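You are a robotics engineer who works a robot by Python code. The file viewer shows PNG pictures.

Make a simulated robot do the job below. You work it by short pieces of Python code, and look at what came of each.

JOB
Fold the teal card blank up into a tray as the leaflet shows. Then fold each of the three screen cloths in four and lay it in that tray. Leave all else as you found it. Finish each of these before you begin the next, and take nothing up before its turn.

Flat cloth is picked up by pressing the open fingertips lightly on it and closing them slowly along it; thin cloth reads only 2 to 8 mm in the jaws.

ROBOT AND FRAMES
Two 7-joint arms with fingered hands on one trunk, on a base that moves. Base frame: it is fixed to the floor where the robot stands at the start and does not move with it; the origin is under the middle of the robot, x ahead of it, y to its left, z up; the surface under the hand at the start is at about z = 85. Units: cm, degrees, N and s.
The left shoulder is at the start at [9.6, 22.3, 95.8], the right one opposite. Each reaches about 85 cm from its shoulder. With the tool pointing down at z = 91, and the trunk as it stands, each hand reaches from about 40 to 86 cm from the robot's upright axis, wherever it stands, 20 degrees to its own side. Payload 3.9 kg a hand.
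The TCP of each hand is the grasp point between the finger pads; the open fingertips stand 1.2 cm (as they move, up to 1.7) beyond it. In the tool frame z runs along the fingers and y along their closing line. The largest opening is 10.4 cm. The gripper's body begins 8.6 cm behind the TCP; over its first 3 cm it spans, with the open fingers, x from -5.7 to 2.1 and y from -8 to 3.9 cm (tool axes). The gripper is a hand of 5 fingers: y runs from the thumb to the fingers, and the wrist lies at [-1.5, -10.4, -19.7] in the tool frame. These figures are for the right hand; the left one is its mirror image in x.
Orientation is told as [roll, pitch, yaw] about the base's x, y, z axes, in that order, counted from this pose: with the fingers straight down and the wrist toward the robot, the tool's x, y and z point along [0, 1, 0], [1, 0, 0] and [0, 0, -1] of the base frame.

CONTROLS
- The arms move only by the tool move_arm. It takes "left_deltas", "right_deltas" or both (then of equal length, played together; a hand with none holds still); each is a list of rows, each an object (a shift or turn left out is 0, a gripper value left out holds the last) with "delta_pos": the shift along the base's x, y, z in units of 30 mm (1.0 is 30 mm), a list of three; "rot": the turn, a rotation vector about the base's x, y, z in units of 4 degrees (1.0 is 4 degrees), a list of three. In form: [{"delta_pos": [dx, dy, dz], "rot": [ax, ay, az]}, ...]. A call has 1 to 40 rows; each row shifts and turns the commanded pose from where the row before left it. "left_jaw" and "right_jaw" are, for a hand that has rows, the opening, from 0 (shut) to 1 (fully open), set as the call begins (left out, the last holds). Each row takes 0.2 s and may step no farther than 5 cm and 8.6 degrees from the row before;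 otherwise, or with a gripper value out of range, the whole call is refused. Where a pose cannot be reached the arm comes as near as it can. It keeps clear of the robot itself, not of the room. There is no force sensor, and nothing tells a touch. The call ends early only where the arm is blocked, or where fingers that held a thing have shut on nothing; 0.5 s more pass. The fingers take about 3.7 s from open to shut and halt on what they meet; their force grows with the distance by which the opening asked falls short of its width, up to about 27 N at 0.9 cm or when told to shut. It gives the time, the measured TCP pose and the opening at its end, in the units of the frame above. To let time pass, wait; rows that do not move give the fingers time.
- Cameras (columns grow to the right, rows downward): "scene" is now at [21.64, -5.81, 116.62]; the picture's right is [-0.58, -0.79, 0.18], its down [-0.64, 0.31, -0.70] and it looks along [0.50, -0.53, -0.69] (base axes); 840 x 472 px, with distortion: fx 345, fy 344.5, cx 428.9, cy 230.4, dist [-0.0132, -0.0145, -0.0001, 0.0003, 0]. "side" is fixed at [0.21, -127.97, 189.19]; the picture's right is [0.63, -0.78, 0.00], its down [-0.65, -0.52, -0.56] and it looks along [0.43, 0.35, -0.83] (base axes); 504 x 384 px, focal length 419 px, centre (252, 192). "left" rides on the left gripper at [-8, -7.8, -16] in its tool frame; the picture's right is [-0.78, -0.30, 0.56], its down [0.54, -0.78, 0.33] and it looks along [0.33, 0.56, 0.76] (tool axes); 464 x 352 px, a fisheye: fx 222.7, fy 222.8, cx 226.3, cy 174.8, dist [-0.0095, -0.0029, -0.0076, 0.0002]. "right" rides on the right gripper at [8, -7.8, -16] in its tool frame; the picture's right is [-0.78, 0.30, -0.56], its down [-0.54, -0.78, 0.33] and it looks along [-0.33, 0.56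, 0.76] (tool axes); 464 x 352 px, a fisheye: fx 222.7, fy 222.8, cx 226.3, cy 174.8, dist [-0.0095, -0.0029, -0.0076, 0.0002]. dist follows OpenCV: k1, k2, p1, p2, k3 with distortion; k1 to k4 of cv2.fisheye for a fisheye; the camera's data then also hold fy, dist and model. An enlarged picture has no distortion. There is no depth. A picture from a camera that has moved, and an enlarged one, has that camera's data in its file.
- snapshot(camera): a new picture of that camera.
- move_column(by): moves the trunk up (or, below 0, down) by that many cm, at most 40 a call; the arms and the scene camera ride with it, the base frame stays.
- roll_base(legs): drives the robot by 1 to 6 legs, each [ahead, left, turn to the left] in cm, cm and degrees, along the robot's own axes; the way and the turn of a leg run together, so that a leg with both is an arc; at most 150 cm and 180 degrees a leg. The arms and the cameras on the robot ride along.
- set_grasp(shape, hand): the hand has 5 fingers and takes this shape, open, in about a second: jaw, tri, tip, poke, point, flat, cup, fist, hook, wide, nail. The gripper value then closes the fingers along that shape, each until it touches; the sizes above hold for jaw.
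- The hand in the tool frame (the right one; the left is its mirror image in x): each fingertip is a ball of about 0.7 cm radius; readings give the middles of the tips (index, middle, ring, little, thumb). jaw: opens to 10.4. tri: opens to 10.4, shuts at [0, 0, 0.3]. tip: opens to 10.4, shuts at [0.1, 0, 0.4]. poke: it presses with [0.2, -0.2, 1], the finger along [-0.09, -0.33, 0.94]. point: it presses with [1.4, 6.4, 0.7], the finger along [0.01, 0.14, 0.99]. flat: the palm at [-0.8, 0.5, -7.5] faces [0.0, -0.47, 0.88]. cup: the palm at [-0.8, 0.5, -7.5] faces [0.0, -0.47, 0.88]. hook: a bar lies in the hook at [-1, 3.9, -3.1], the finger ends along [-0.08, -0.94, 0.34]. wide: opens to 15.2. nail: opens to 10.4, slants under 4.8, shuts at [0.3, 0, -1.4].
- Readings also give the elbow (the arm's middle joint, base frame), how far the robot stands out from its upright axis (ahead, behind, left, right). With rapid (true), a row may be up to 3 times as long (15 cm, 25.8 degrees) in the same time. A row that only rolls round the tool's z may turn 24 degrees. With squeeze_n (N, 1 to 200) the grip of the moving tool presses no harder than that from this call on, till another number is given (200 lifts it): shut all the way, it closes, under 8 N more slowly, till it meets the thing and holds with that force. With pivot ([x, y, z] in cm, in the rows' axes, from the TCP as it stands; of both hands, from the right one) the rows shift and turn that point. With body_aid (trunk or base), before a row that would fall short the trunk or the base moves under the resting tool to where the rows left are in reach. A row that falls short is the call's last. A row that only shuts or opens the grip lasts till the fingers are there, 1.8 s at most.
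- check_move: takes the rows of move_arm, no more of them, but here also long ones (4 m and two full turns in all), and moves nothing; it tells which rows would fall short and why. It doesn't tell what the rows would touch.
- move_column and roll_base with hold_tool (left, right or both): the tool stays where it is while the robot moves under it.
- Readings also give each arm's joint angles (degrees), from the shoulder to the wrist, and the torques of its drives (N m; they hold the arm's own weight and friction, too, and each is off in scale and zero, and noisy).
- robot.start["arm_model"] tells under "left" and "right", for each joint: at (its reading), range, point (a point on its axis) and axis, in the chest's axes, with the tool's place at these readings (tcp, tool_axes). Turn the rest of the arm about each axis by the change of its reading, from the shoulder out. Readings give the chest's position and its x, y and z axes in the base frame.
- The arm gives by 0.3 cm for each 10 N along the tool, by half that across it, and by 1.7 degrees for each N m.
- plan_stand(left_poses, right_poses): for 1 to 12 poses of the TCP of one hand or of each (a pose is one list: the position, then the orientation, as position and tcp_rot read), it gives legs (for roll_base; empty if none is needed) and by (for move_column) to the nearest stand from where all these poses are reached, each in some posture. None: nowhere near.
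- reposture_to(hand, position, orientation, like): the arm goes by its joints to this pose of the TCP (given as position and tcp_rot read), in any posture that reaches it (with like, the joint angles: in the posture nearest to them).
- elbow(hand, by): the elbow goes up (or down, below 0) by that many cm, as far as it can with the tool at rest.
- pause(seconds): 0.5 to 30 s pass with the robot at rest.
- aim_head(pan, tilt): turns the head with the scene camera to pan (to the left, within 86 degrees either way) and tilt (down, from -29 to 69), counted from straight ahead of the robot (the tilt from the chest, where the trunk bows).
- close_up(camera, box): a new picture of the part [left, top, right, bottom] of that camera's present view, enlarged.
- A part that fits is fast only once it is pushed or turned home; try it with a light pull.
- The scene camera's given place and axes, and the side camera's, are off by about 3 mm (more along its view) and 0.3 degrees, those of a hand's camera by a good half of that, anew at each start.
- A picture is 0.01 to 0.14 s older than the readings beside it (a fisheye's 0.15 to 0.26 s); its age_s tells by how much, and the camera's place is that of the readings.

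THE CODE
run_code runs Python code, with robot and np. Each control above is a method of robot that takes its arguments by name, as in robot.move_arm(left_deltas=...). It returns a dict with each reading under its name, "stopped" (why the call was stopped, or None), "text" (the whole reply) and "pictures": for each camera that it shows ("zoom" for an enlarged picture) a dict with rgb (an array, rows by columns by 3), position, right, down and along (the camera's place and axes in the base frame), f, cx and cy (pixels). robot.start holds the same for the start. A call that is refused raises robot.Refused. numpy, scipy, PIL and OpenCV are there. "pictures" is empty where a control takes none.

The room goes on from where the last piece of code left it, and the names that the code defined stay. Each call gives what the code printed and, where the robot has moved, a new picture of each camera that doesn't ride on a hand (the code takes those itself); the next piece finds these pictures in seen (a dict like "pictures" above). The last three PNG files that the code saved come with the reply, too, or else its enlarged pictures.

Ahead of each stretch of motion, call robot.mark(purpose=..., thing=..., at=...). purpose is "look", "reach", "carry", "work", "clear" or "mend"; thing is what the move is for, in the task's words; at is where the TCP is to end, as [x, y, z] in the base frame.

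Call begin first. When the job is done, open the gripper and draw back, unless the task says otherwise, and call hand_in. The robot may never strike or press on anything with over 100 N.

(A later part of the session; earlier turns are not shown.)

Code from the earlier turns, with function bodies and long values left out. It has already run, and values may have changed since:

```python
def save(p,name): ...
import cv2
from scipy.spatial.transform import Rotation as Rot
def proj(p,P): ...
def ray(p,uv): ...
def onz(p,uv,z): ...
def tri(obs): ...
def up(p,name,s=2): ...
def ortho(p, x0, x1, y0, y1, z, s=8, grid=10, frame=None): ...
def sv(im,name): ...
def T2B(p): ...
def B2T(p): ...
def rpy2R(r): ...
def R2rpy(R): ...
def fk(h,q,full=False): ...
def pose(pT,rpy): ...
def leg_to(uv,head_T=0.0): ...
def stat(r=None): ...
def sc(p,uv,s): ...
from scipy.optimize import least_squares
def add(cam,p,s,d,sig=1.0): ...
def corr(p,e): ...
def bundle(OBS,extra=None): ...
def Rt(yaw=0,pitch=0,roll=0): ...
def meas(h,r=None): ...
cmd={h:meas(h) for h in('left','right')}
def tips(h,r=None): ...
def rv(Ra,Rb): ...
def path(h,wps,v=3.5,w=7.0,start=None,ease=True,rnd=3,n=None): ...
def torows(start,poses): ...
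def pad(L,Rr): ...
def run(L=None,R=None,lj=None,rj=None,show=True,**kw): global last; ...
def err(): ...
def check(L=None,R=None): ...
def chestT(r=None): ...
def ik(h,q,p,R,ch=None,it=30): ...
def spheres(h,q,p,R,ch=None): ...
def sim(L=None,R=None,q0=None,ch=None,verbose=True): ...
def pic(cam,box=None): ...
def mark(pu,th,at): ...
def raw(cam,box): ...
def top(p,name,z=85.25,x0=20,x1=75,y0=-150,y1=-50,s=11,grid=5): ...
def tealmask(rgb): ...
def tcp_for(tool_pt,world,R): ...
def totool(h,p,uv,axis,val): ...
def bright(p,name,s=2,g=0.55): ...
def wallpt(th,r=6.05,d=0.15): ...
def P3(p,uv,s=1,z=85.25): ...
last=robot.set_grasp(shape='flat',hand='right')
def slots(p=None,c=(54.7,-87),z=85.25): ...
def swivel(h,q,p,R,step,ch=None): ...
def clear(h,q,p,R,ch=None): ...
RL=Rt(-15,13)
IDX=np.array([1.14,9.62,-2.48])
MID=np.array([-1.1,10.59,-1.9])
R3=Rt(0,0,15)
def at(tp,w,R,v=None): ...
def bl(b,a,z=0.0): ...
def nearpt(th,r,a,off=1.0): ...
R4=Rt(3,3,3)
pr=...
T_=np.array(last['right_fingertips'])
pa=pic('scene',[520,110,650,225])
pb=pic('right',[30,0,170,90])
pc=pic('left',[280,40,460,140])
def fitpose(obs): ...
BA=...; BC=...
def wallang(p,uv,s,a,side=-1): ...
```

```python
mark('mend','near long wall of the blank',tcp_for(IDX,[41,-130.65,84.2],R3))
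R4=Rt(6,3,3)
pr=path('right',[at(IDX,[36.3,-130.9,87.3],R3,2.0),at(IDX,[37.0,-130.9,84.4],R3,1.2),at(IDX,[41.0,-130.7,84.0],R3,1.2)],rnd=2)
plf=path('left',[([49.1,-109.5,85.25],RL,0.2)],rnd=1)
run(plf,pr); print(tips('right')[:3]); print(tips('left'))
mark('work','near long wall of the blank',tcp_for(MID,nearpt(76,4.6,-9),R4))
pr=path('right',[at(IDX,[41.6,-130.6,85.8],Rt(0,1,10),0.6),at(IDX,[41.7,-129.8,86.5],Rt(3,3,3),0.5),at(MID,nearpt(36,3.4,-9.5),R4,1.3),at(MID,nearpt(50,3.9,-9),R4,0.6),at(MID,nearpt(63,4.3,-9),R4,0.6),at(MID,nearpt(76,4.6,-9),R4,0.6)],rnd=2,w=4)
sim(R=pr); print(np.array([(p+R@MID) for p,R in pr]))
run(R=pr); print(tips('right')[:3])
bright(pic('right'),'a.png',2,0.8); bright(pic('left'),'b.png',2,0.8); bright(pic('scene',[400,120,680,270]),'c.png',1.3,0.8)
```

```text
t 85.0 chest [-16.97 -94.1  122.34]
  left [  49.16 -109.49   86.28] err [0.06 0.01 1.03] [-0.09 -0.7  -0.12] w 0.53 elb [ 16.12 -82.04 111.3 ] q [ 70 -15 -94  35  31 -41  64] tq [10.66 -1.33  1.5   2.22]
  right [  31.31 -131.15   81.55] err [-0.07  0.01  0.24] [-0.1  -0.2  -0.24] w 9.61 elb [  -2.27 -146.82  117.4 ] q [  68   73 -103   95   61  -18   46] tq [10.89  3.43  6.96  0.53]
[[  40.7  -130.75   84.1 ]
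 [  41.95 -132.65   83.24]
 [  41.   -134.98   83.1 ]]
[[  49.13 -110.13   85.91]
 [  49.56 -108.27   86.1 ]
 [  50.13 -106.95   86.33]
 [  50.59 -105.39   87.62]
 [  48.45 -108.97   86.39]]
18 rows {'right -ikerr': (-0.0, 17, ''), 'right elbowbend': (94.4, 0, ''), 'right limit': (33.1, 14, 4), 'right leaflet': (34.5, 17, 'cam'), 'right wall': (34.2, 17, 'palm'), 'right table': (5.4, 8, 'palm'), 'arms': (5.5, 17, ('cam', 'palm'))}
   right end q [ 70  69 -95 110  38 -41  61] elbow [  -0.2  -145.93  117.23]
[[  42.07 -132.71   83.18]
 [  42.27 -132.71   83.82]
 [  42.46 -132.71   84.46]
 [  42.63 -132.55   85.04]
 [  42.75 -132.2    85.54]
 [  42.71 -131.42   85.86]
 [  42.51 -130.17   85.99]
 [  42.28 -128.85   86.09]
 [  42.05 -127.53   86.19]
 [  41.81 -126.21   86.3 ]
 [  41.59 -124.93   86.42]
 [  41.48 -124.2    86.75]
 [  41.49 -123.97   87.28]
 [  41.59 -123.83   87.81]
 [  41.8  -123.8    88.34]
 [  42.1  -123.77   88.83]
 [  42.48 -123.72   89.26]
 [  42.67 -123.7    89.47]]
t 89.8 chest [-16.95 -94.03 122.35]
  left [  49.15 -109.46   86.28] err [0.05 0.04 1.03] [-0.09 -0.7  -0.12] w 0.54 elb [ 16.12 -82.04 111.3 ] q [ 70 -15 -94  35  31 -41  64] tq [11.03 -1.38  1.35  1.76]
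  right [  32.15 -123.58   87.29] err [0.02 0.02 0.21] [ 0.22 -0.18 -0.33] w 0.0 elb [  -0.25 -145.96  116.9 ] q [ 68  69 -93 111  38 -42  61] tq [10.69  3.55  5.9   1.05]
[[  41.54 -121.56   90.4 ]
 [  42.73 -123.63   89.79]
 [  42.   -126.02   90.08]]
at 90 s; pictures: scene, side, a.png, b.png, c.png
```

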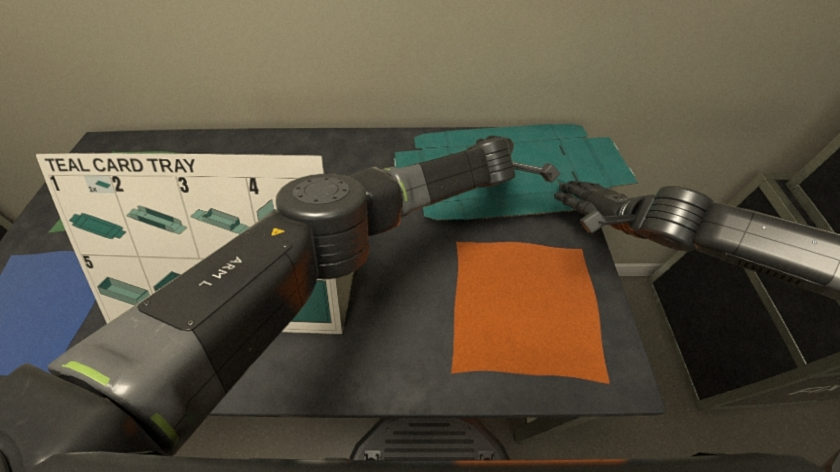

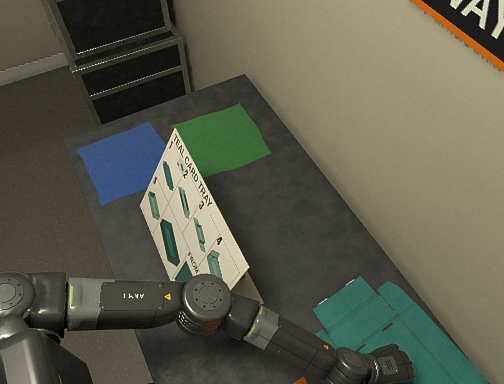

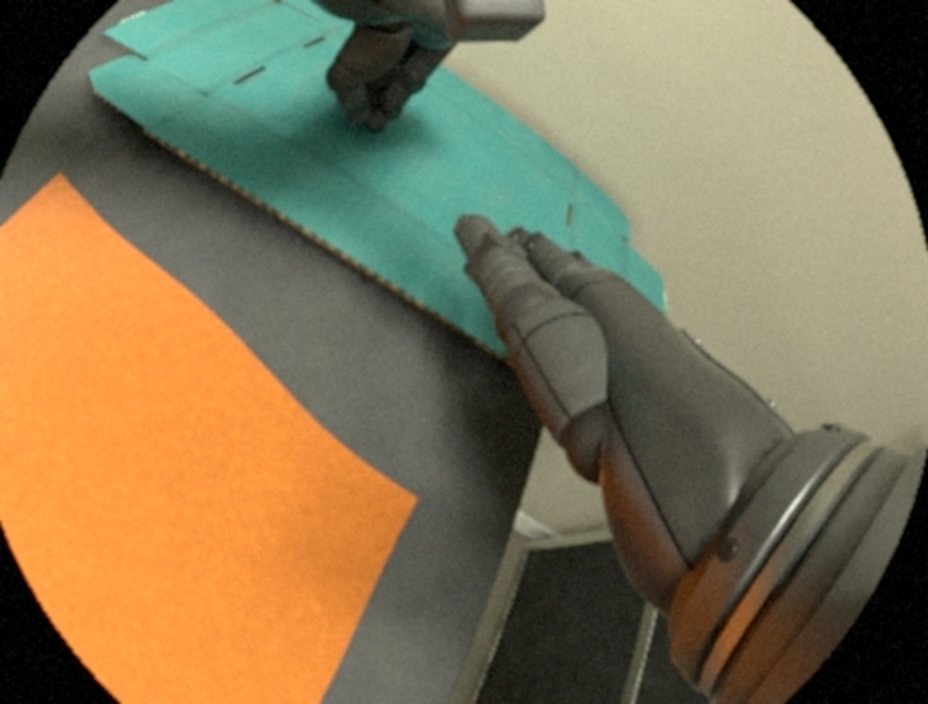

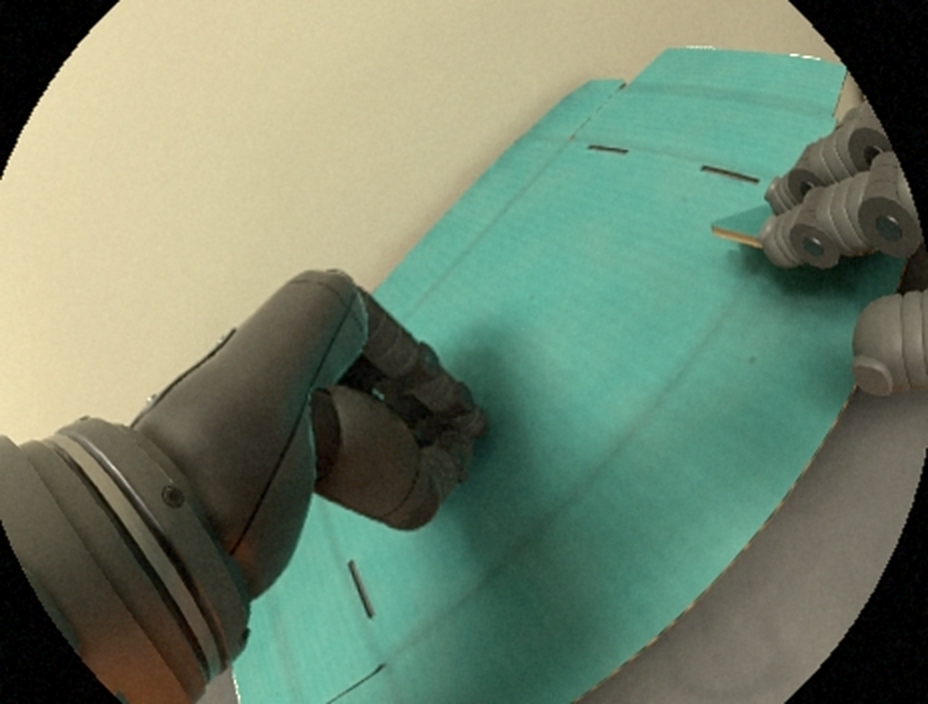

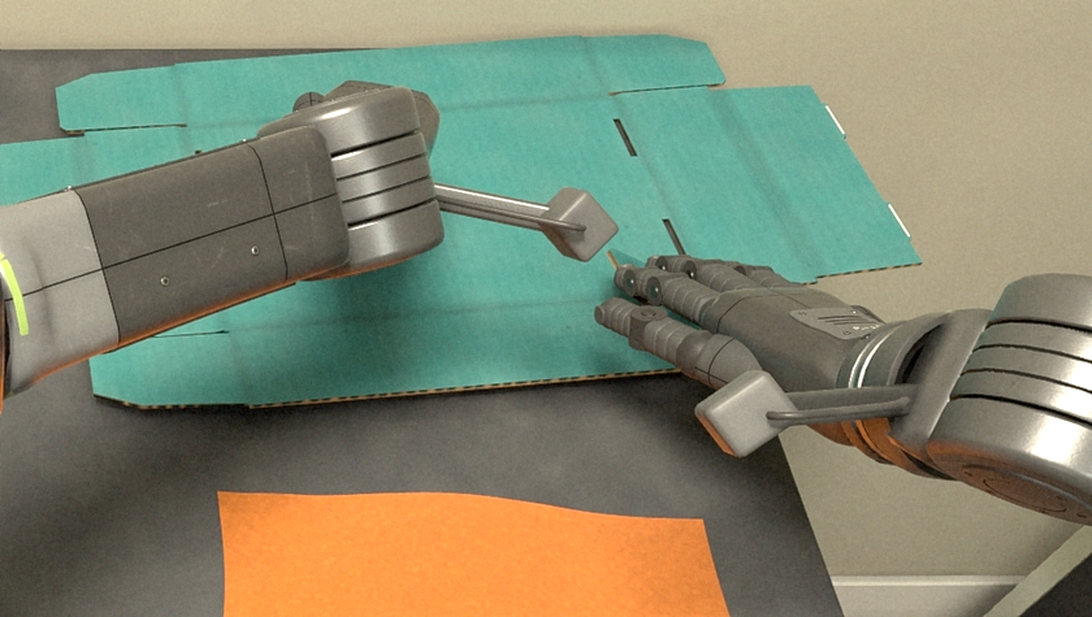

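```python
def earang(p,uv,s,side=-1,end=-1,th=8.5,pt=(8.2,0.45)):
    "pt: (along the ear, up the wall)"
    uv=np.array(sc(p,uv,s)[1]); phs=np.arange(-20,181,0.5); t=np.radians(th); P=[]
    for f in np.radians(phs):
        n=pt[0]*np.sin(f); P.append(T2B(bl(side*(8.85+pt[1]*np.cos(t)-n*np.sin(t)),end*(14.07+pt[0]*np.cos(f)),pt[1]*np.sin(t)+n*np.cos(t))))
    d=np.linalg.norm(proj(p,np.array(P))-uv,axis=1); return phs[d.argmin()],round(d.min(),1)
print('held',earang(pic('left'),(713,226),2,pt=(8.2,0.7)))
mark('mend','near right ear of the blank',tcp_for(MID,[36.5,-124,88.3],R4))
run(R=path('right',[at(MID,[39.5,-124.3,90.5],R4,1.2),at(MID,[36.3,-124.3,88.3],R4,1.5)],rnd=2))
pa=pic('left',[300,20,464,200]); bright(pa,'a.png',2,0.8); pb=pic('right'); bright(pb,'b.png',2,0.8); pc=pic('scene',[520,140,650,240]); bright(pc,'c.png',1.3,0.8)
```

```text
held (np.float64(149.5), np.float64(4.5))
t 91.7 chest [-16.98 -94.05 122.35]
  left [  49.14 -109.46   86.28] err [0.04 0.04 1.03] [-0.09 -0.7  -0.12] w 0.54 elb [ 16.12 -82.04 111.3 ] q [ 70 -15 -94  35  31 -41  64] tq [10.57 -1.58  1.52  2.7 ]
  right [  25.77 -124.16   86.06] err [0.02 0.05 0.15] [ 0.22 -0.18 -0.33] w 0.0 elb [  -4.56 -147.58  117.6 ] q [ 61  77 -93 121  27 -41  69] tq [8.85 4.78 5.54 1.73]
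at 92 s; pictures: scene, side, a.png, b.png, c.png
```

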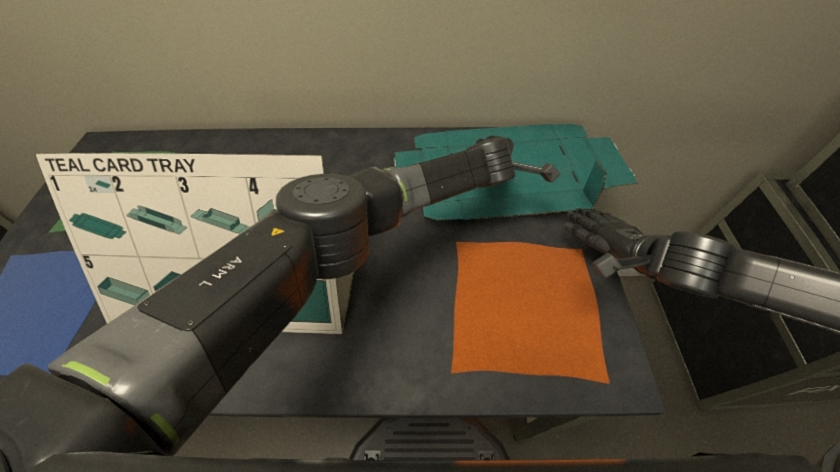

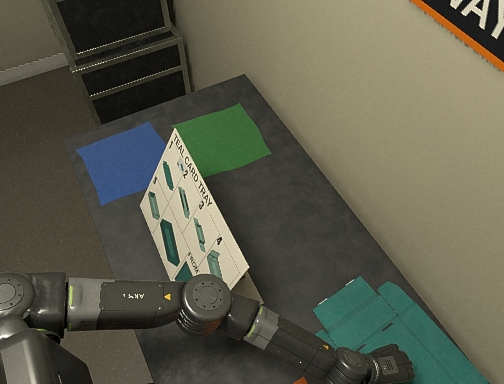

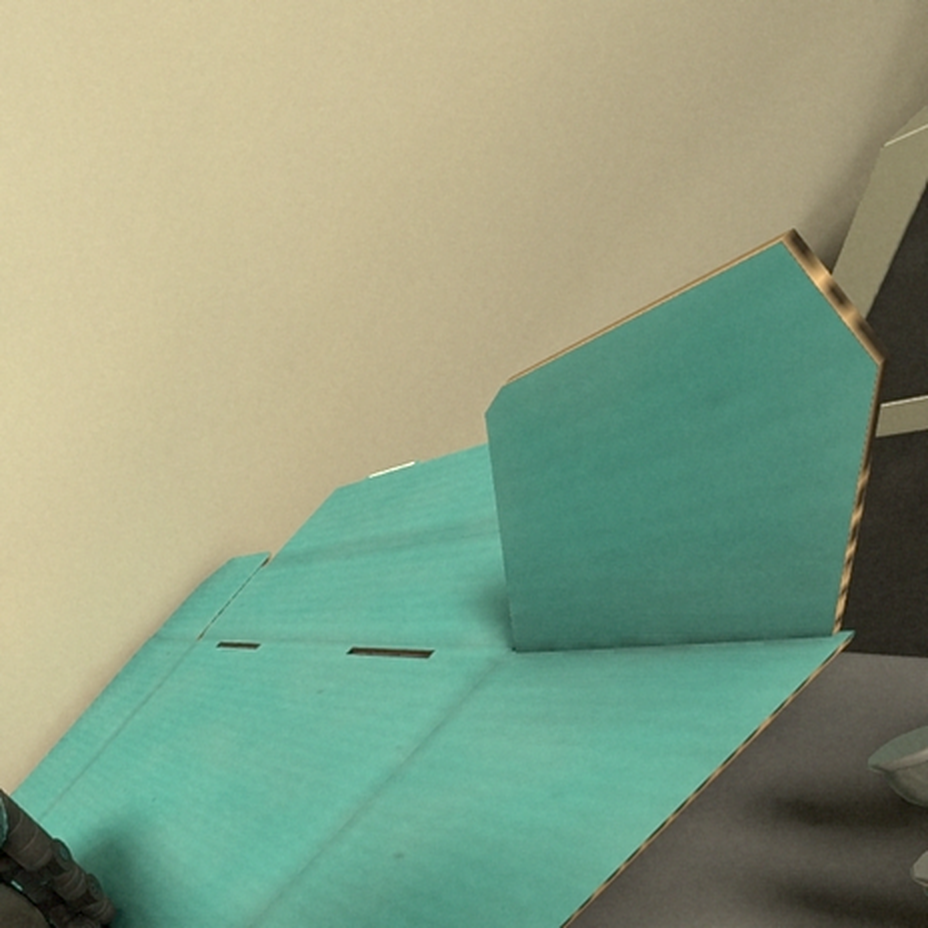

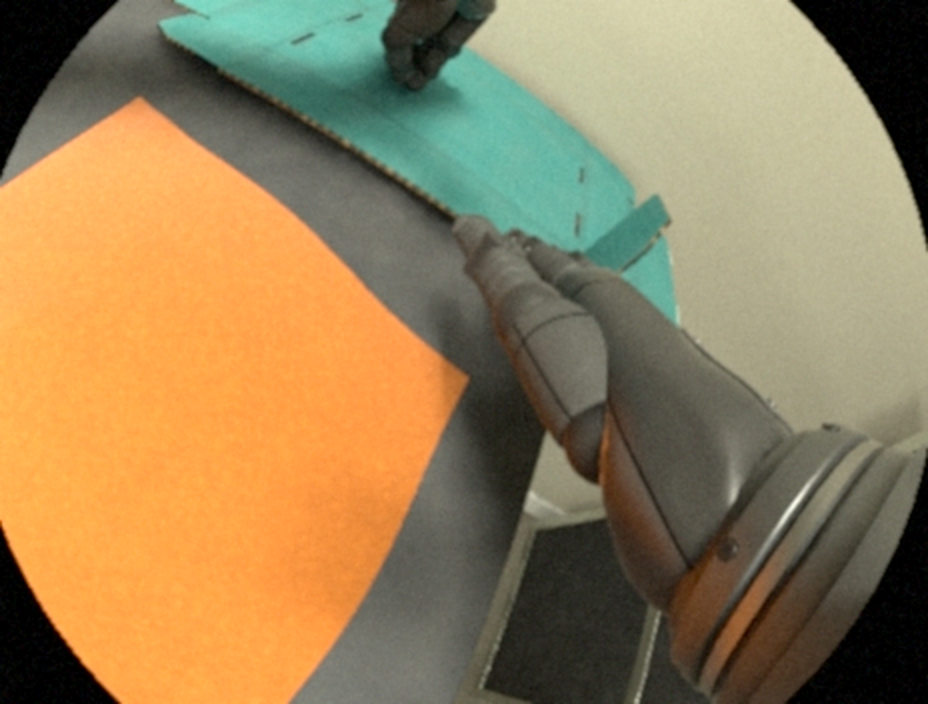

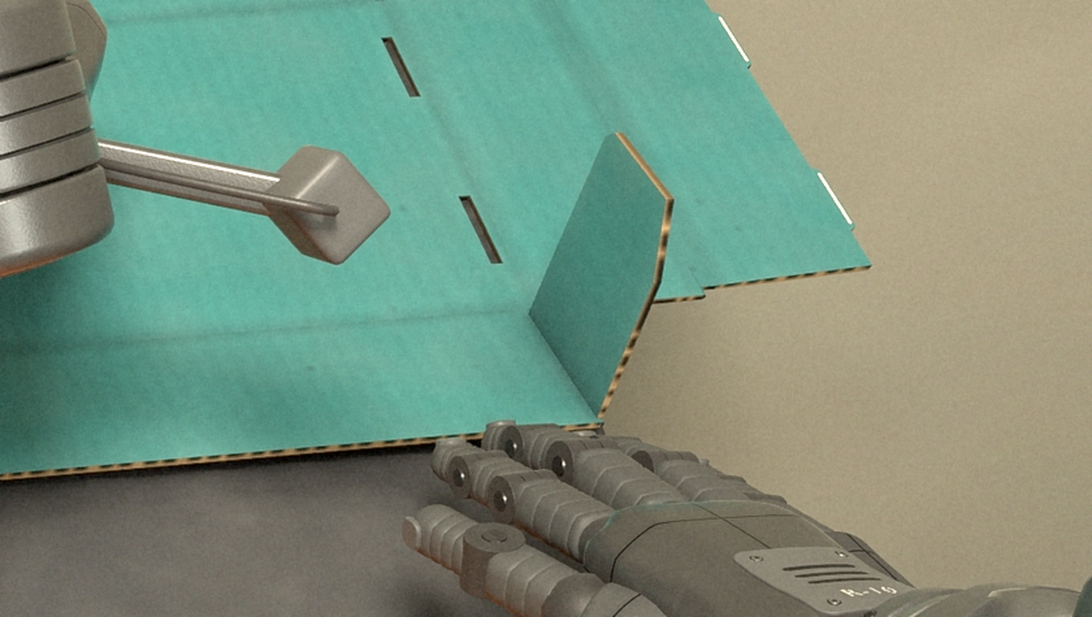

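```python
print(earang(pa,(784,240),2,pt=(8.2,4.25)),earang(pc,(665,200),1.3,pt=(8.2,4.25)))
print(wallang(pa,(853,632),2,-14.05),wallang(pc,(601,424),1.3,-14.05))
print(tri([sc(pa,(853,632),2),sc(pc,(601,424),1.3)]),B2T(tri([sc(pa,(853,632),2),sc(pc,(601,424),1.3)])[0]),B2T(tri([sc(pa,(514,651),2),sc(pc,(529,313),1.3)])[0]))
print(tips('right'))
pd=pic('scene',[535,195,600,235]); bright(pd,'a.png',1.4,0.7)
```

```text
(np.float64(90.0), np.float64(1.1)) (np.float64(89.0), np.float64(4.5))
(np.float64(7.0), np.float64(3.0)) (np.float64(6.25), np.float64(0.5))
(array([  17.89, -156.67,   85.84]), [np.float64(0.06424786802080071), np.float64(0.0642478680207759)]) [  39.37 -129.28   85.84] [  45.55 -128.74   84.81]
[[  35.17 -122.13   89.17]
 [  36.37 -124.32   88.57]
 [  35.63 -126.6    88.85]
 [  33.77 -129.07   90.03]
 [  30.78 -119.9    91.23]]
at 92 s; pictures: a.png
```

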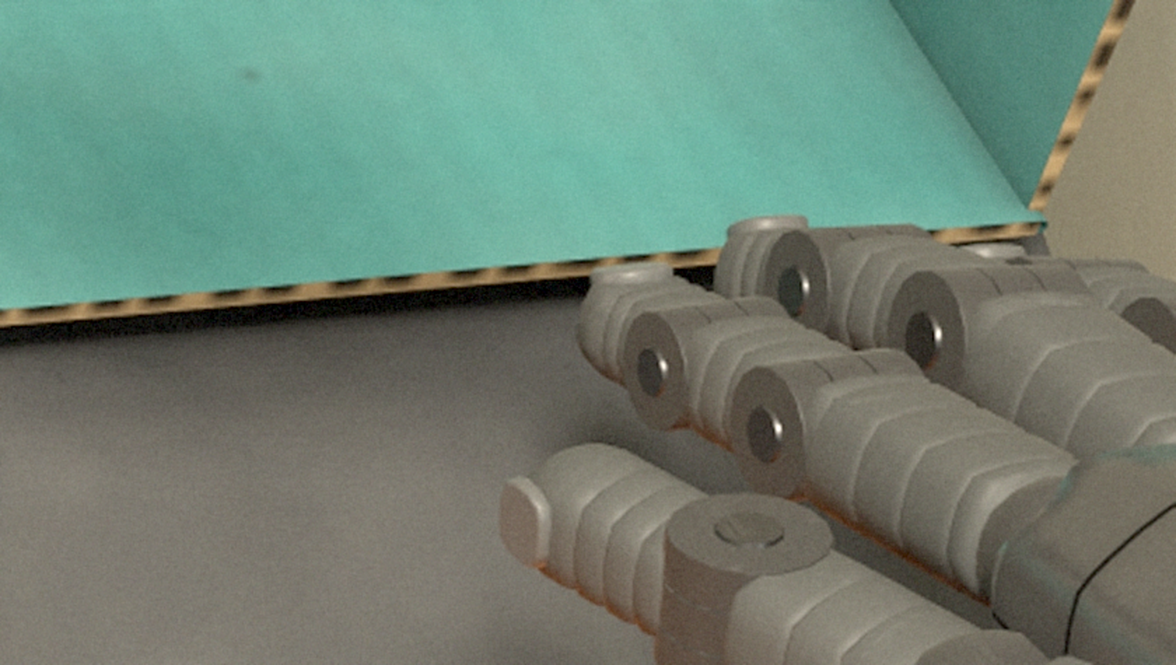

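```python
A_=-7.5
def Ept(th): return nearpt(th,6.05,A_,0.3)
fw=np.array([np.cos(BA),np.sin(BA),0]); upv=np.array([0,0,1.])
Rs=Rt(6.3,-27)
e0=Ept(6.5); c0=e0-1.6*fw; c0[2]=85.25
pr=path('right',[at(MID,c0+[0,0,1.2],Rs,1.0),at(MID,c0,Rs,0.4)],rnd=2,w=6); sim(R=pr)
mark('reach','near long wall of the blank',pr[-1][0])
run(R=pr); print(tips('right')[:3],last['right_fingertips'][1])
bright(pic('left',[370,110,464,200]),'a.png',2,0.8); bright(pic('scene',[535,185,600,235]),'b.png',1.4,0.7)
```

```text
10 rows {'right -ikerr': (-0.0, 9, ''), 'right elbowbend': (104.0, 9, ''), 'right limit': (24.0, 0, 4), 'right leaflet': (31.8, 9, 'cam'), 'right wall': (35.1, 9, 'palm'), 'right table': (7.9, 0, 'palm'), 'arms': (4.0, 6, ('cam', 'palm'))}
   right end q [ 76  61 -93 104  73 -69  40] elbow [   4.21 -143.68  117.94]
t 94.2 chest [-16.94 -94.02 122.31]
  left [  49.17 -109.46   86.28] err [0.07 0.04 1.03] [ 0.03 -0.63 -0.09] w 0.53 elb [ 16.12 -82.04 111.3 ] q [ 70 -15 -94  35  31 -41  64] tq [10.13 -1.56  1.73  2.17]
  right [  26.71 -122.83   88.6 ] err [0.08 0.02 0.24] [-0.15 -0.32 -0.15] w 0.0 elb [   4.55 -143.7   118.3 ] q [ 78  61 -94 105  73 -69  42] tq [11.26  2.14  5.54  0.94]
[[  36.32 -120.57   86.48]
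 [  37.04 -122.77   85.52]
 [  36.77 -125.05   86.43]] [-1.03, 10.57, -1.86]
at 94 s; pictures: scene, side, a.png, b.png
```

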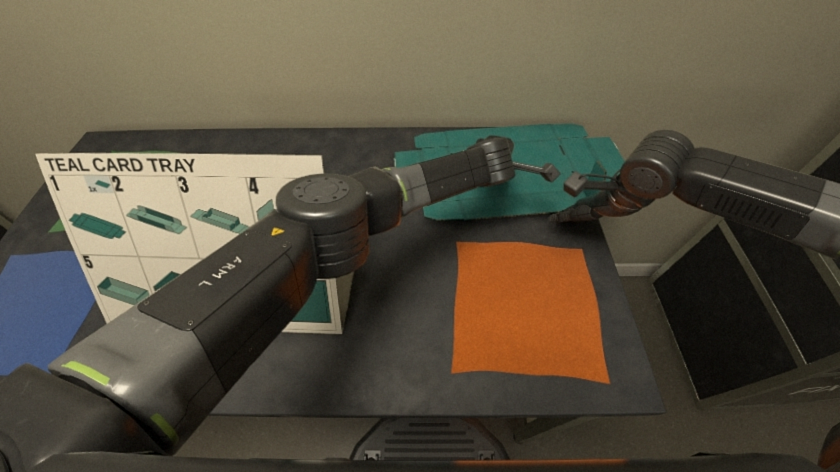

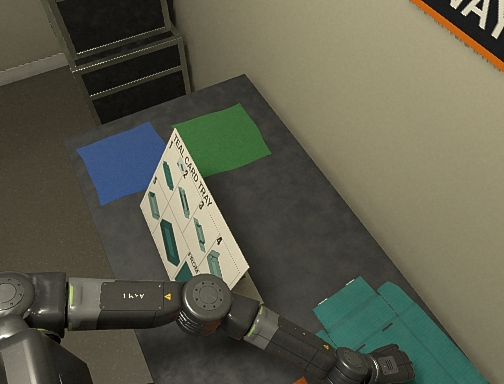

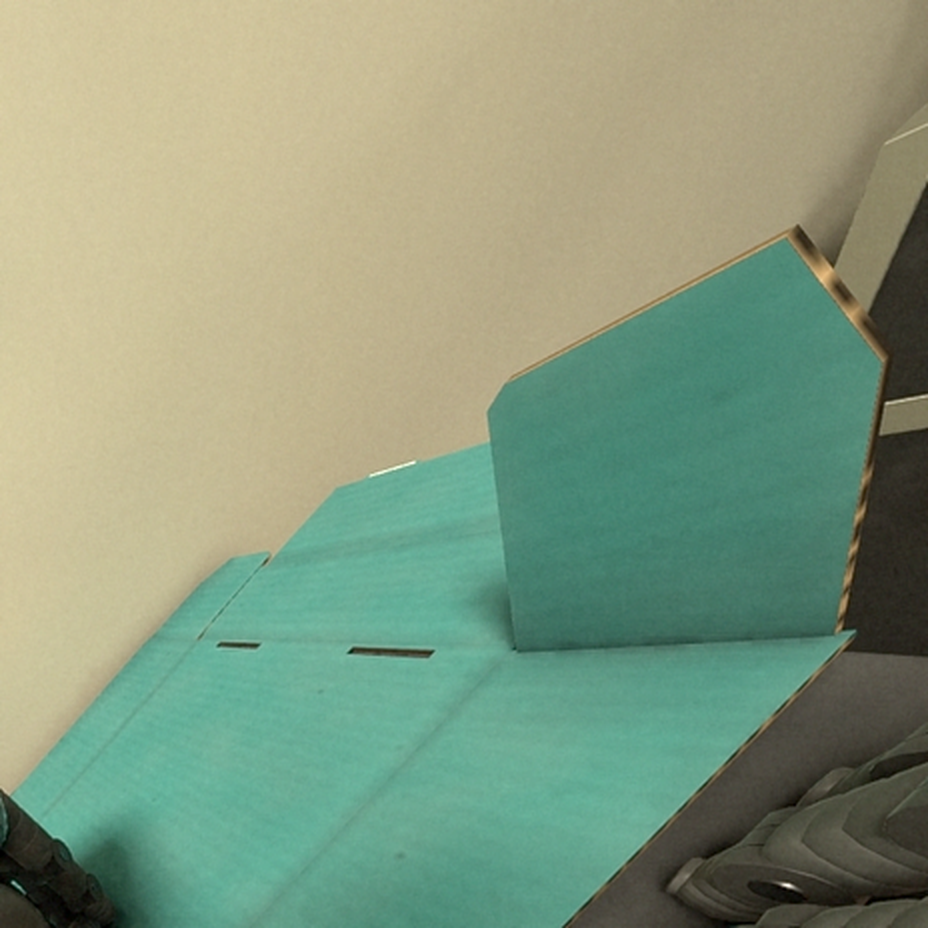

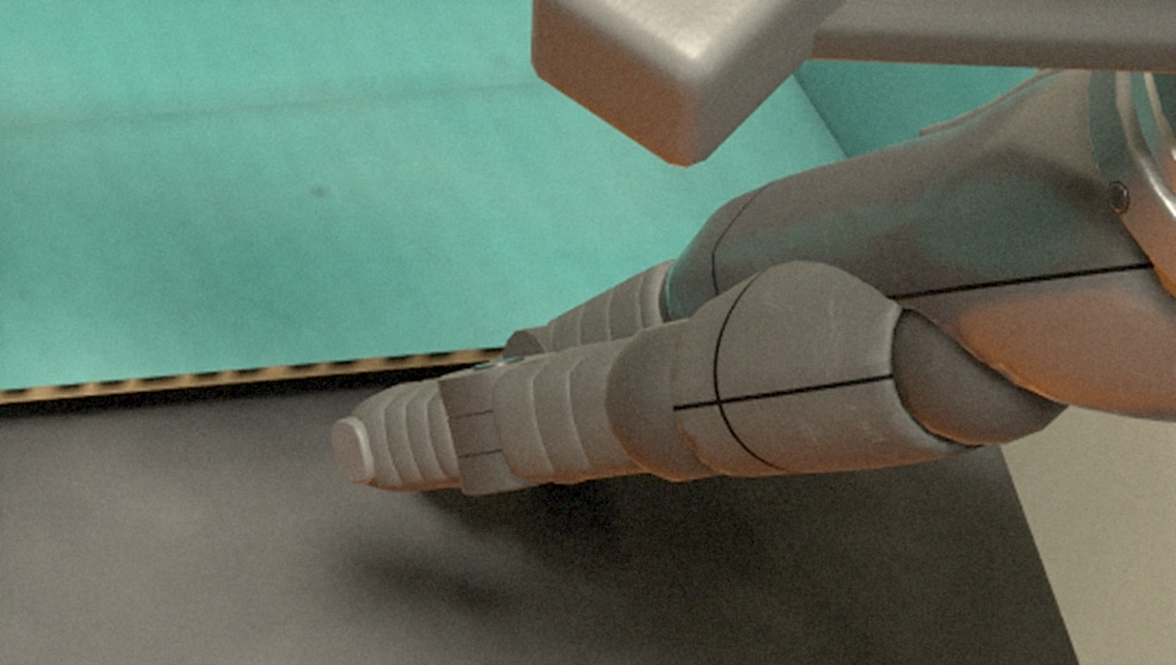

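```python
mark('work','near long wall of the blank',tcp_for(MID,nearpt(78,4.5,A_,1.2),Rt(6,8)))
c1=e0-0.3*fw; c1[2]=85.22
pr=path('right',[at(MID,c1,Rs,0.3),at(MID,Ept(15)-0.2*fw-0.3*upv,Rs,0.25),at(MID,Ept(25)-0.15*fw-0.3*upv,Rt(6.3,-20),0.3)],rnd=1,w=3)
run(R=pr); print(tips('right')[:3],last['right_fingertips'][1])
pa=pic('left',[370,110,464,200]); bright(pa,'a.png',2,0.8); bright(pic('right'),'b.png',2,0.8)
```

```text
t 97.0 chest [-16.89 -94.08 122.2 ]
  left [  49.23 -109.49   86.26] err [0.13 0.01 1.01] [ 0.22 -0.68 -0.15] w 0.42 elb [ 16.22 -82.   111.3 ] q [ 70 -15 -94  35  31 -41  64] tq [10.   -0.83  1.86  2.91]
  right [  28.   -122.71   88.98] err [-0.2  -0.02 -0.09] [-0.01  1.   -0.48] w 0.0 elb [   3.89 -144.2   118.6 ] q [ 79  62 -96 107  68 -65  44] tq [14.52  0.7   8.61  0.82]
[[  37.79 -120.47   87.85]
 [  38.53 -122.78   86.89]
 [  38.22 -124.95   87.77]] [-1.14, 10.52, -1.8]
at 97 s; pictures: scene, side, a.png, b.png
```

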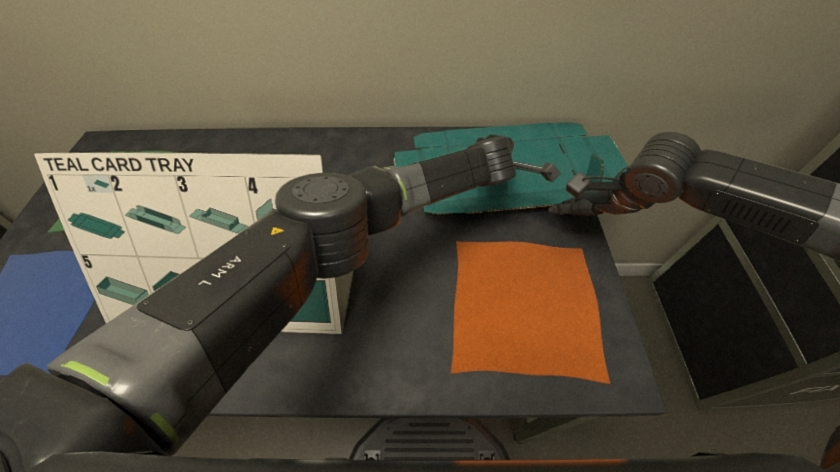

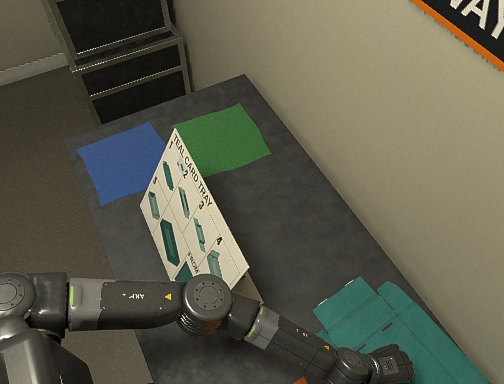

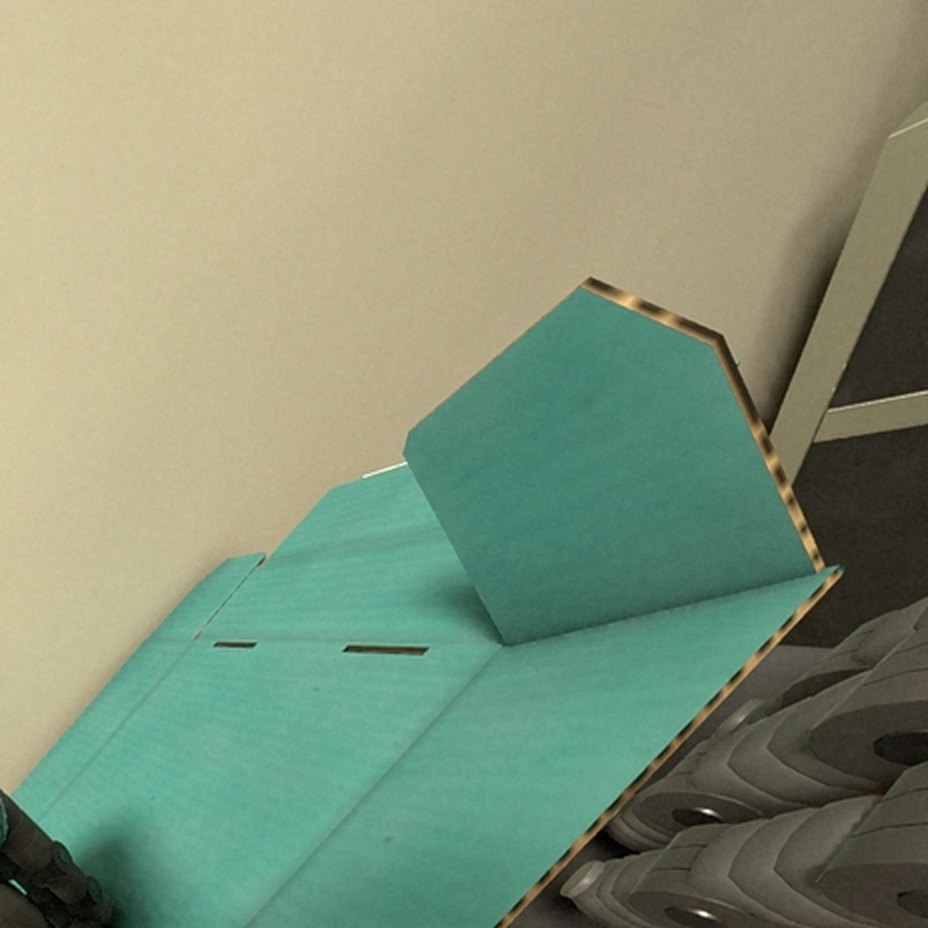

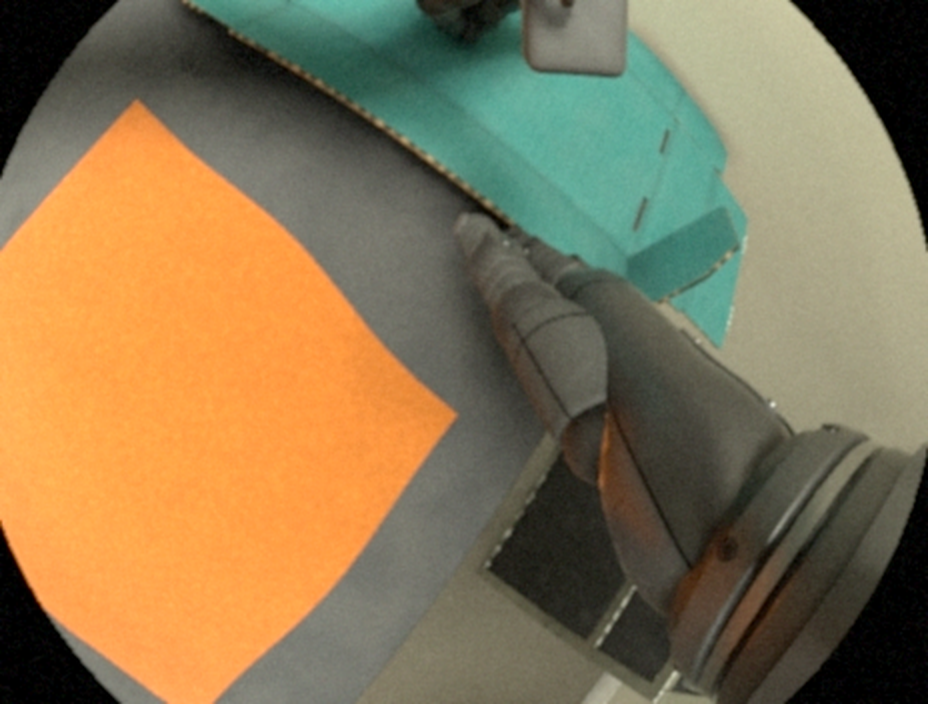

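```python
print(wallang(pa,(841,567),2,-14.05))
BC=BC+0.15*fw
def nailC(th,rn,pit,a):
    d=np.radians(th-(28-pit)); return nearpt(th,rn+0.7*np.cos(d)-0.65*np.sin(d),a,0.3+0.7*np.sin(d)+0.65*np.cos(d))
pr=path('right',[at(MID,nailC(th,rn,pit,a),Rt(6.3,pit),0.45) for th,rn,pit,a in((32,5.25,-10,A_),(41,5.2,2,A_),(53,5.1,8,A_),(63,4.7,8,A_),(80,4.8,8,A_))],rnd=2,w=4); sim(R=pr)
run(R=pr); print(tips('right')[:3],last['right_fingertips'][1])
pa=pic('left'); bright(pa,'a.png',2,0.8); pb=pic('right'); bright(pb,'b.png',2,0.8); pc=pic('scene',[400,120,680,270]); bright(pc,'c.png',1.3,0.8)
```

```text
(np.float64(25.75), np.float64(13.4))
17 rows {'right -ikerr': (-0.0, 16, ''), 'right elbowbend': (108.1, 0, ''), 'right limit': (27.7, 8, 4), 'right leaflet': (32.0, 0, 'cam'), 'right wall': (34.7, 16, 'palm'), 'right table': (7.2, 10, 'palm'), 'arms': (3.7, 0, ('cam', 'palm'))}
   right end q [ 66  67 -95 113  23 -43  71] elbow [   0.32 -145.48  115.82]
t 100.9 chest [-17.02 -94.12 122.38]
  left [  49.13 -109.63   86.36] err [ 0.03 -0.13  1.11] [ 0.05 -0.94 -0.27] w 0.0 elb [ 16.07 -82.17 111.4 ] q [ 70 -16 -94  35  31 -41  64] tq [ 9.6  -0.32  1.42  1.44]
  right [  32.39 -122.13   86.45] err [-0.06  0.08  0.25] [ 0.47 -0.65  0.02] w 0.0 elb [   0.32 -145.5   115.9 ] q [ 65  67 -94 113  22 -43  72] tq [12.47  3.46  7.5   1.22]
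[[  41.42 -119.92   90.41]
 [  42.65 -122.03   90.  ]
 [  41.92 -124.39   90.31]] [-1.0, 10.63, -1.97]
at 101 s; pictures: scene, side, a.png, b.png, c.png
```

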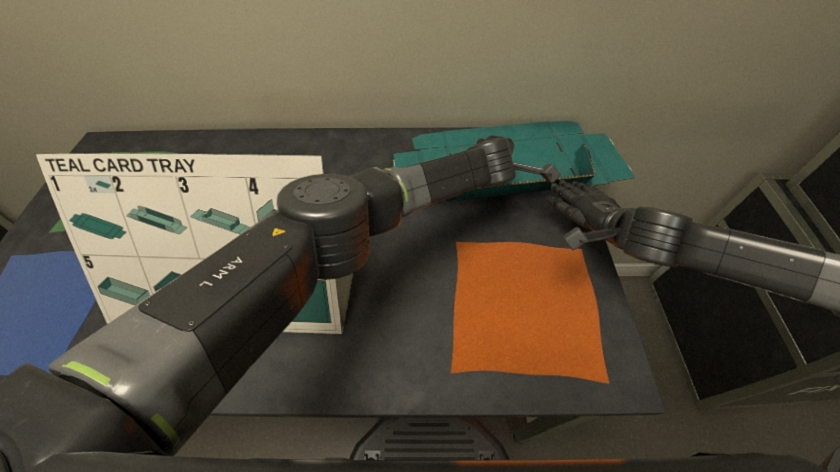

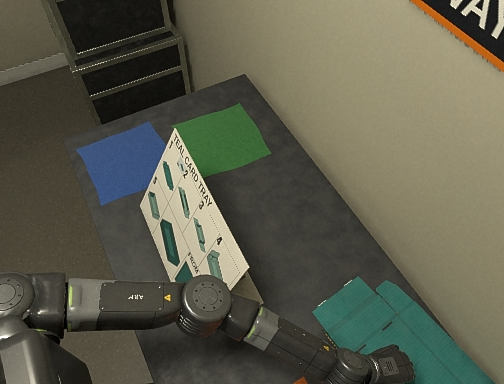

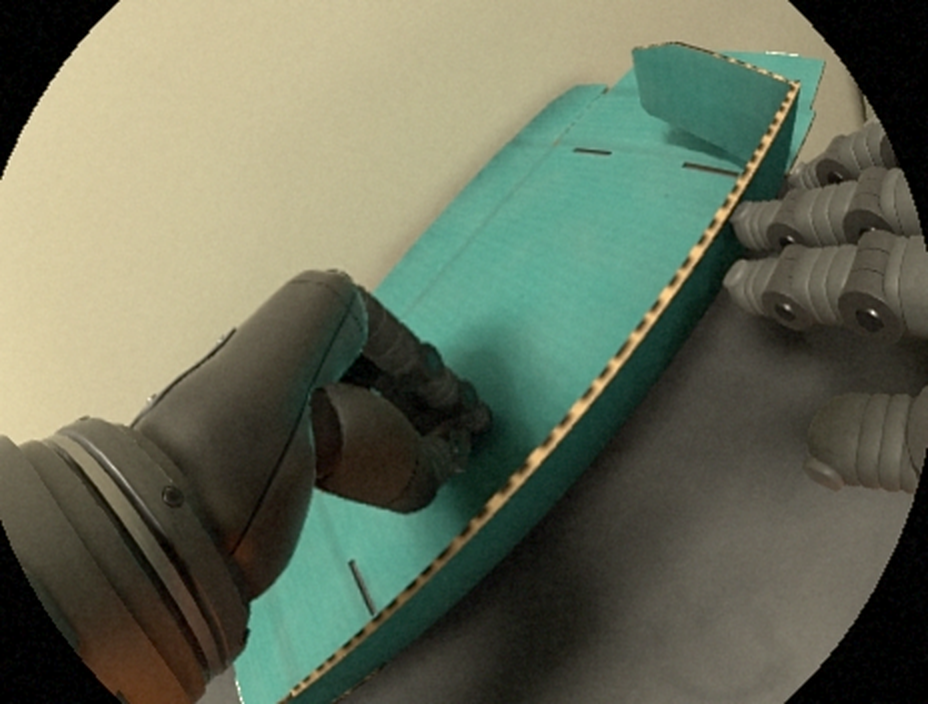

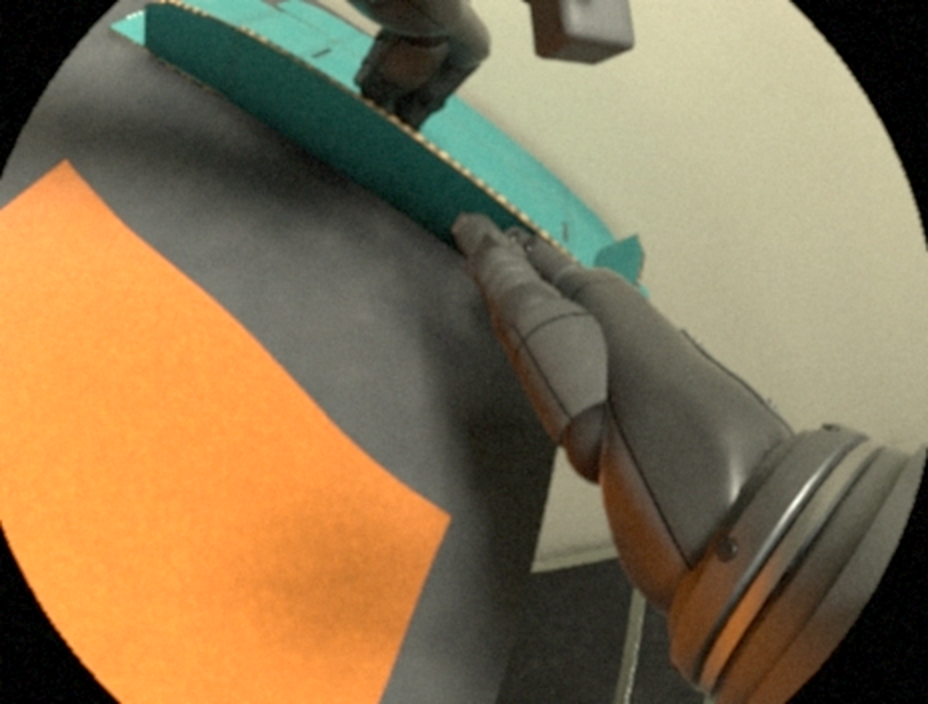

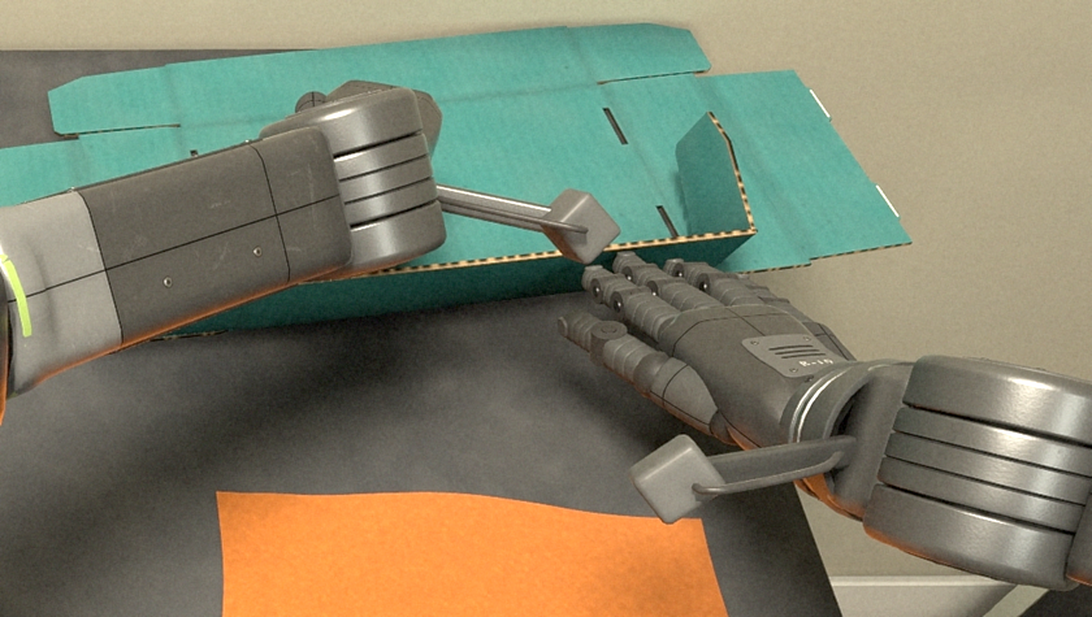

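```python
BOX=dict(u=53.,v=-113.3,yaw=8.,n=70.,f=0.,nR=90.,nL=0.,fR=0.,fL=0.,oR=0.,oL=0.,s1R=0.,s2R=0.,s1L=0.,s2L=0.,z=85.25)
HB,HA,HO,WO,WS,WI=8.85,14.07,14.3,6.4,0.85,5.85
def bframe(B,P):
    P=np.atleast_2d(np.array(P,float)); return Rot.from_euler('z',B['yaw'],degrees=True).apply(P)+[B['u'],B['v'],B['z']]
def wpt(B,sd,a,r,n=0):
    "point on a long wall: sd 'n' or 'f'; r up the wall, n inward of its inner face"
    s=-1 if sd=='n' else 1; t=np.radians(B[sd]); return bframe(B,[s*(HB+r*np.cos(t)-n*np.sin(t)),a,r*np.sin(t)+n*np.cos(t)])[0]
def ept(B,k,s,r,n=0):
    e=-1 if k[1]=='R' else 1; f=np.radians(B[k]); return wpt(B,k[0],e*(HA+s*np.cos(f)-n*np.sin(f)),r,s*np.sin(f)+n*np.cos(f))
def fpt(B,E,panel,t,b,n=0):
    "end flap: panel 0 outer,1 spine,2 inner; t along it; n off its inner face"
    e=-1 if E=='R' else 1; an=np.radians(np.cumsum([B['o'+E],B['s1'+E],B['s2'+E]])); L=[WO,WS,WI]; p=np.array([HO,0.])
    for i in range(panel): p=p+L[i]*np.array([np.cos(an[i]),np.sin(an[i])])
    p=p+t*np.array([np.cos(an[panel]),np.sin(an[panel])])+n*np.array([-np.sin(an[panel]),np.cos(an[panel])])
    return bframe(B,[b,e*p[0],p[1]])[0]
def polys(B):
    o=[bframe(B,[[-HB,-HA,0],[HB,-HA,0],[HB,HA,0],[-HB,HA,0]])]
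    for e in(-1,1):
        for s in(-1,1): o.append(bframe(B,[[s*2.83,e*13.47,0],[s*6.37,e*13.47,0],[s*6.37,e*13.89,0],[s*2.83,e*13.89,0]]))
    for sd in 'nf':
        o.append(np.array([wpt(B,sd,a,r) for a,r in((-HA,0),(HA,0),(HA,6.05),(-HA,6.05))]))
        for E in 'RL': o.append(np.array([ept(B,sd+E,s,r) for s,r in((0,.15),(7.65,.15),(8.18,.7),(8.18,4.28),(5.65,5.45),(0,5.85))]))
    for E in 'RL':
        o.append(np.array([fpt(B,E,0,t,b) for t,b in((0,-8.78),(WO,-8.78),(WO,8.78),(0,8.78))]))
        o.append(np.array([fpt(B,E,2,t,b) for t,b in((0,-8.3),(WI,-8.08),(WI,-6.1),(WI+.35,-6),(WI+.35,-3.1),(WI,-3),(WI,3),(WI+.35,3.1),(WI+.35,6),(WI,6.1),(WI,8.08),(0,8.3))]))
    return o
def over(p,name,s=2,B=None,g=0.8,extra=None):
    a=np.asarray(p['rgb']).astype(float)/255; a=(np.clip(a*1.6,0,1)**g*255).astype(np.uint8); im=cv2.resize(a,None,fx=s,fy=s,interpolation=cv2.INTER_CUBIC)
    for P in polys(B or BOX):
        Q=np.vstack([np.linspace(P[i],P[(i+1)%len(P)],12) for i in range(len(P))]); W=T2B(Q); ok=(W-p['position'])@p['along']>1.5
        uv=(proj(p,W)+0.5)*s-0.5
        for i in range(len(uv)-1):
            if ok[i] and ok[i+1] and np.abs(uv[i:i+2]).max()<2e4: cv2.line(im,tuple((uv[i]*16).astype(int)),tuple((uv[i+1]*16).astype(int)),(255,0,255),1,cv2.LINE_AA,4)
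    for X in (extra if extra is not None else []):
        uv=((proj(p,T2B(X))+0.5)*s-0.5)[0]; cv2.circle(im,tuple(uv.astype(int)),4,(255,255,0),1)
    sv(im,name)
def fitbox(keys,obs):
    "obs: (function of B -> point, pic, uv, scale)"
    def res(x):
        B=dict(BOX,**dict(zip(keys,x))); out=[]
        for fn,p,uv,s in obs:
            X=T2B(fn(B)); out+=list(np.cross(X-p['position'],ray(*sc(p,uv,s))[0]))
        return np.array(out)
    r=least_squares(res,[BOX[k] for k in keys]); BOX.update(dict(zip(keys,map(float,r.x))))
    print({k:round(BOX[k],1) for k in keys},'res',np.linalg.norm(r.fun.reshape(-1,3),axis=1))
slot=lambda b,a:(lambda B:bframe(B,[b*4.6,a*13.68,0])[0])
wc=lambda sd,a:(lambda B:wpt(B,sd,a*HA,6.05,-0.15))
fitbox(['u','v','yaw','n'],[(slot(1,-1),pc,(615,125),1.3),(slot(1,-1),pa,(592,152),2),(slot(-1,1),pa,(361,585),2),(slot(1,1),pb,(322,53),2),(lambda B:fpt(B,'R',2,WI,-8.08),pc,(912,241),1.3),(lambda B:wpt(B,'f',HA,6.05),pc,(168,65),1.3),(wc('n',-1),pc,(754,231),1.3),(wc('n',-1),pa,(796,84),2)])
over(pc,'c.png',1.3)
mark('clear','near long wall of the blank',cmd['right'][0]+[-5,0,-1])
p0=cmd['right'][0]; R_=cmd['right'][1]
run(R=path('right',[(p0+[-2,-0.3,-0.6],R_,0.7),(p0+[-4.5,-0.6,-1.0],R_,1.0)],rnd=2))
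pa=pic('left'); over(pa,'a.png',2); pc=pic('scene',[400,120,680,270]); over(pc,'b.png',1.3)
```

```text
{'u': 53.2, 'v': -113.5, 'yaw': 8.0, 'n': 72.6} res [0.04 0.08 0.08 0.11 0.12 0.22 0.12 0.14]
t 102.9 chest [-16.98 -94.09 122.37]
  left [  49.08 -109.62   86.3 ] err [-0.02 -0.12  1.05] [-0.02 -0.82 -0.29] w 0.0 elb [ 16.07 -82.17 111.4 ] q [ 70 -16 -94  35  31 -41  64] tq [10.4  -0.35  1.49  1.34]
  right [  27.9  -122.79   85.39] err [-0.05  0.02  0.19] [ 0.22 -0.18 -0.21] w 0.0 elb [  -2.53 -146.72  116.2 ] q [ 60  72 -94 120  15 -44  77] tq [9.16 4.87 5.39 2.11]
at 103 s; pictures: scene, side, c.png, a.png, b.png
```

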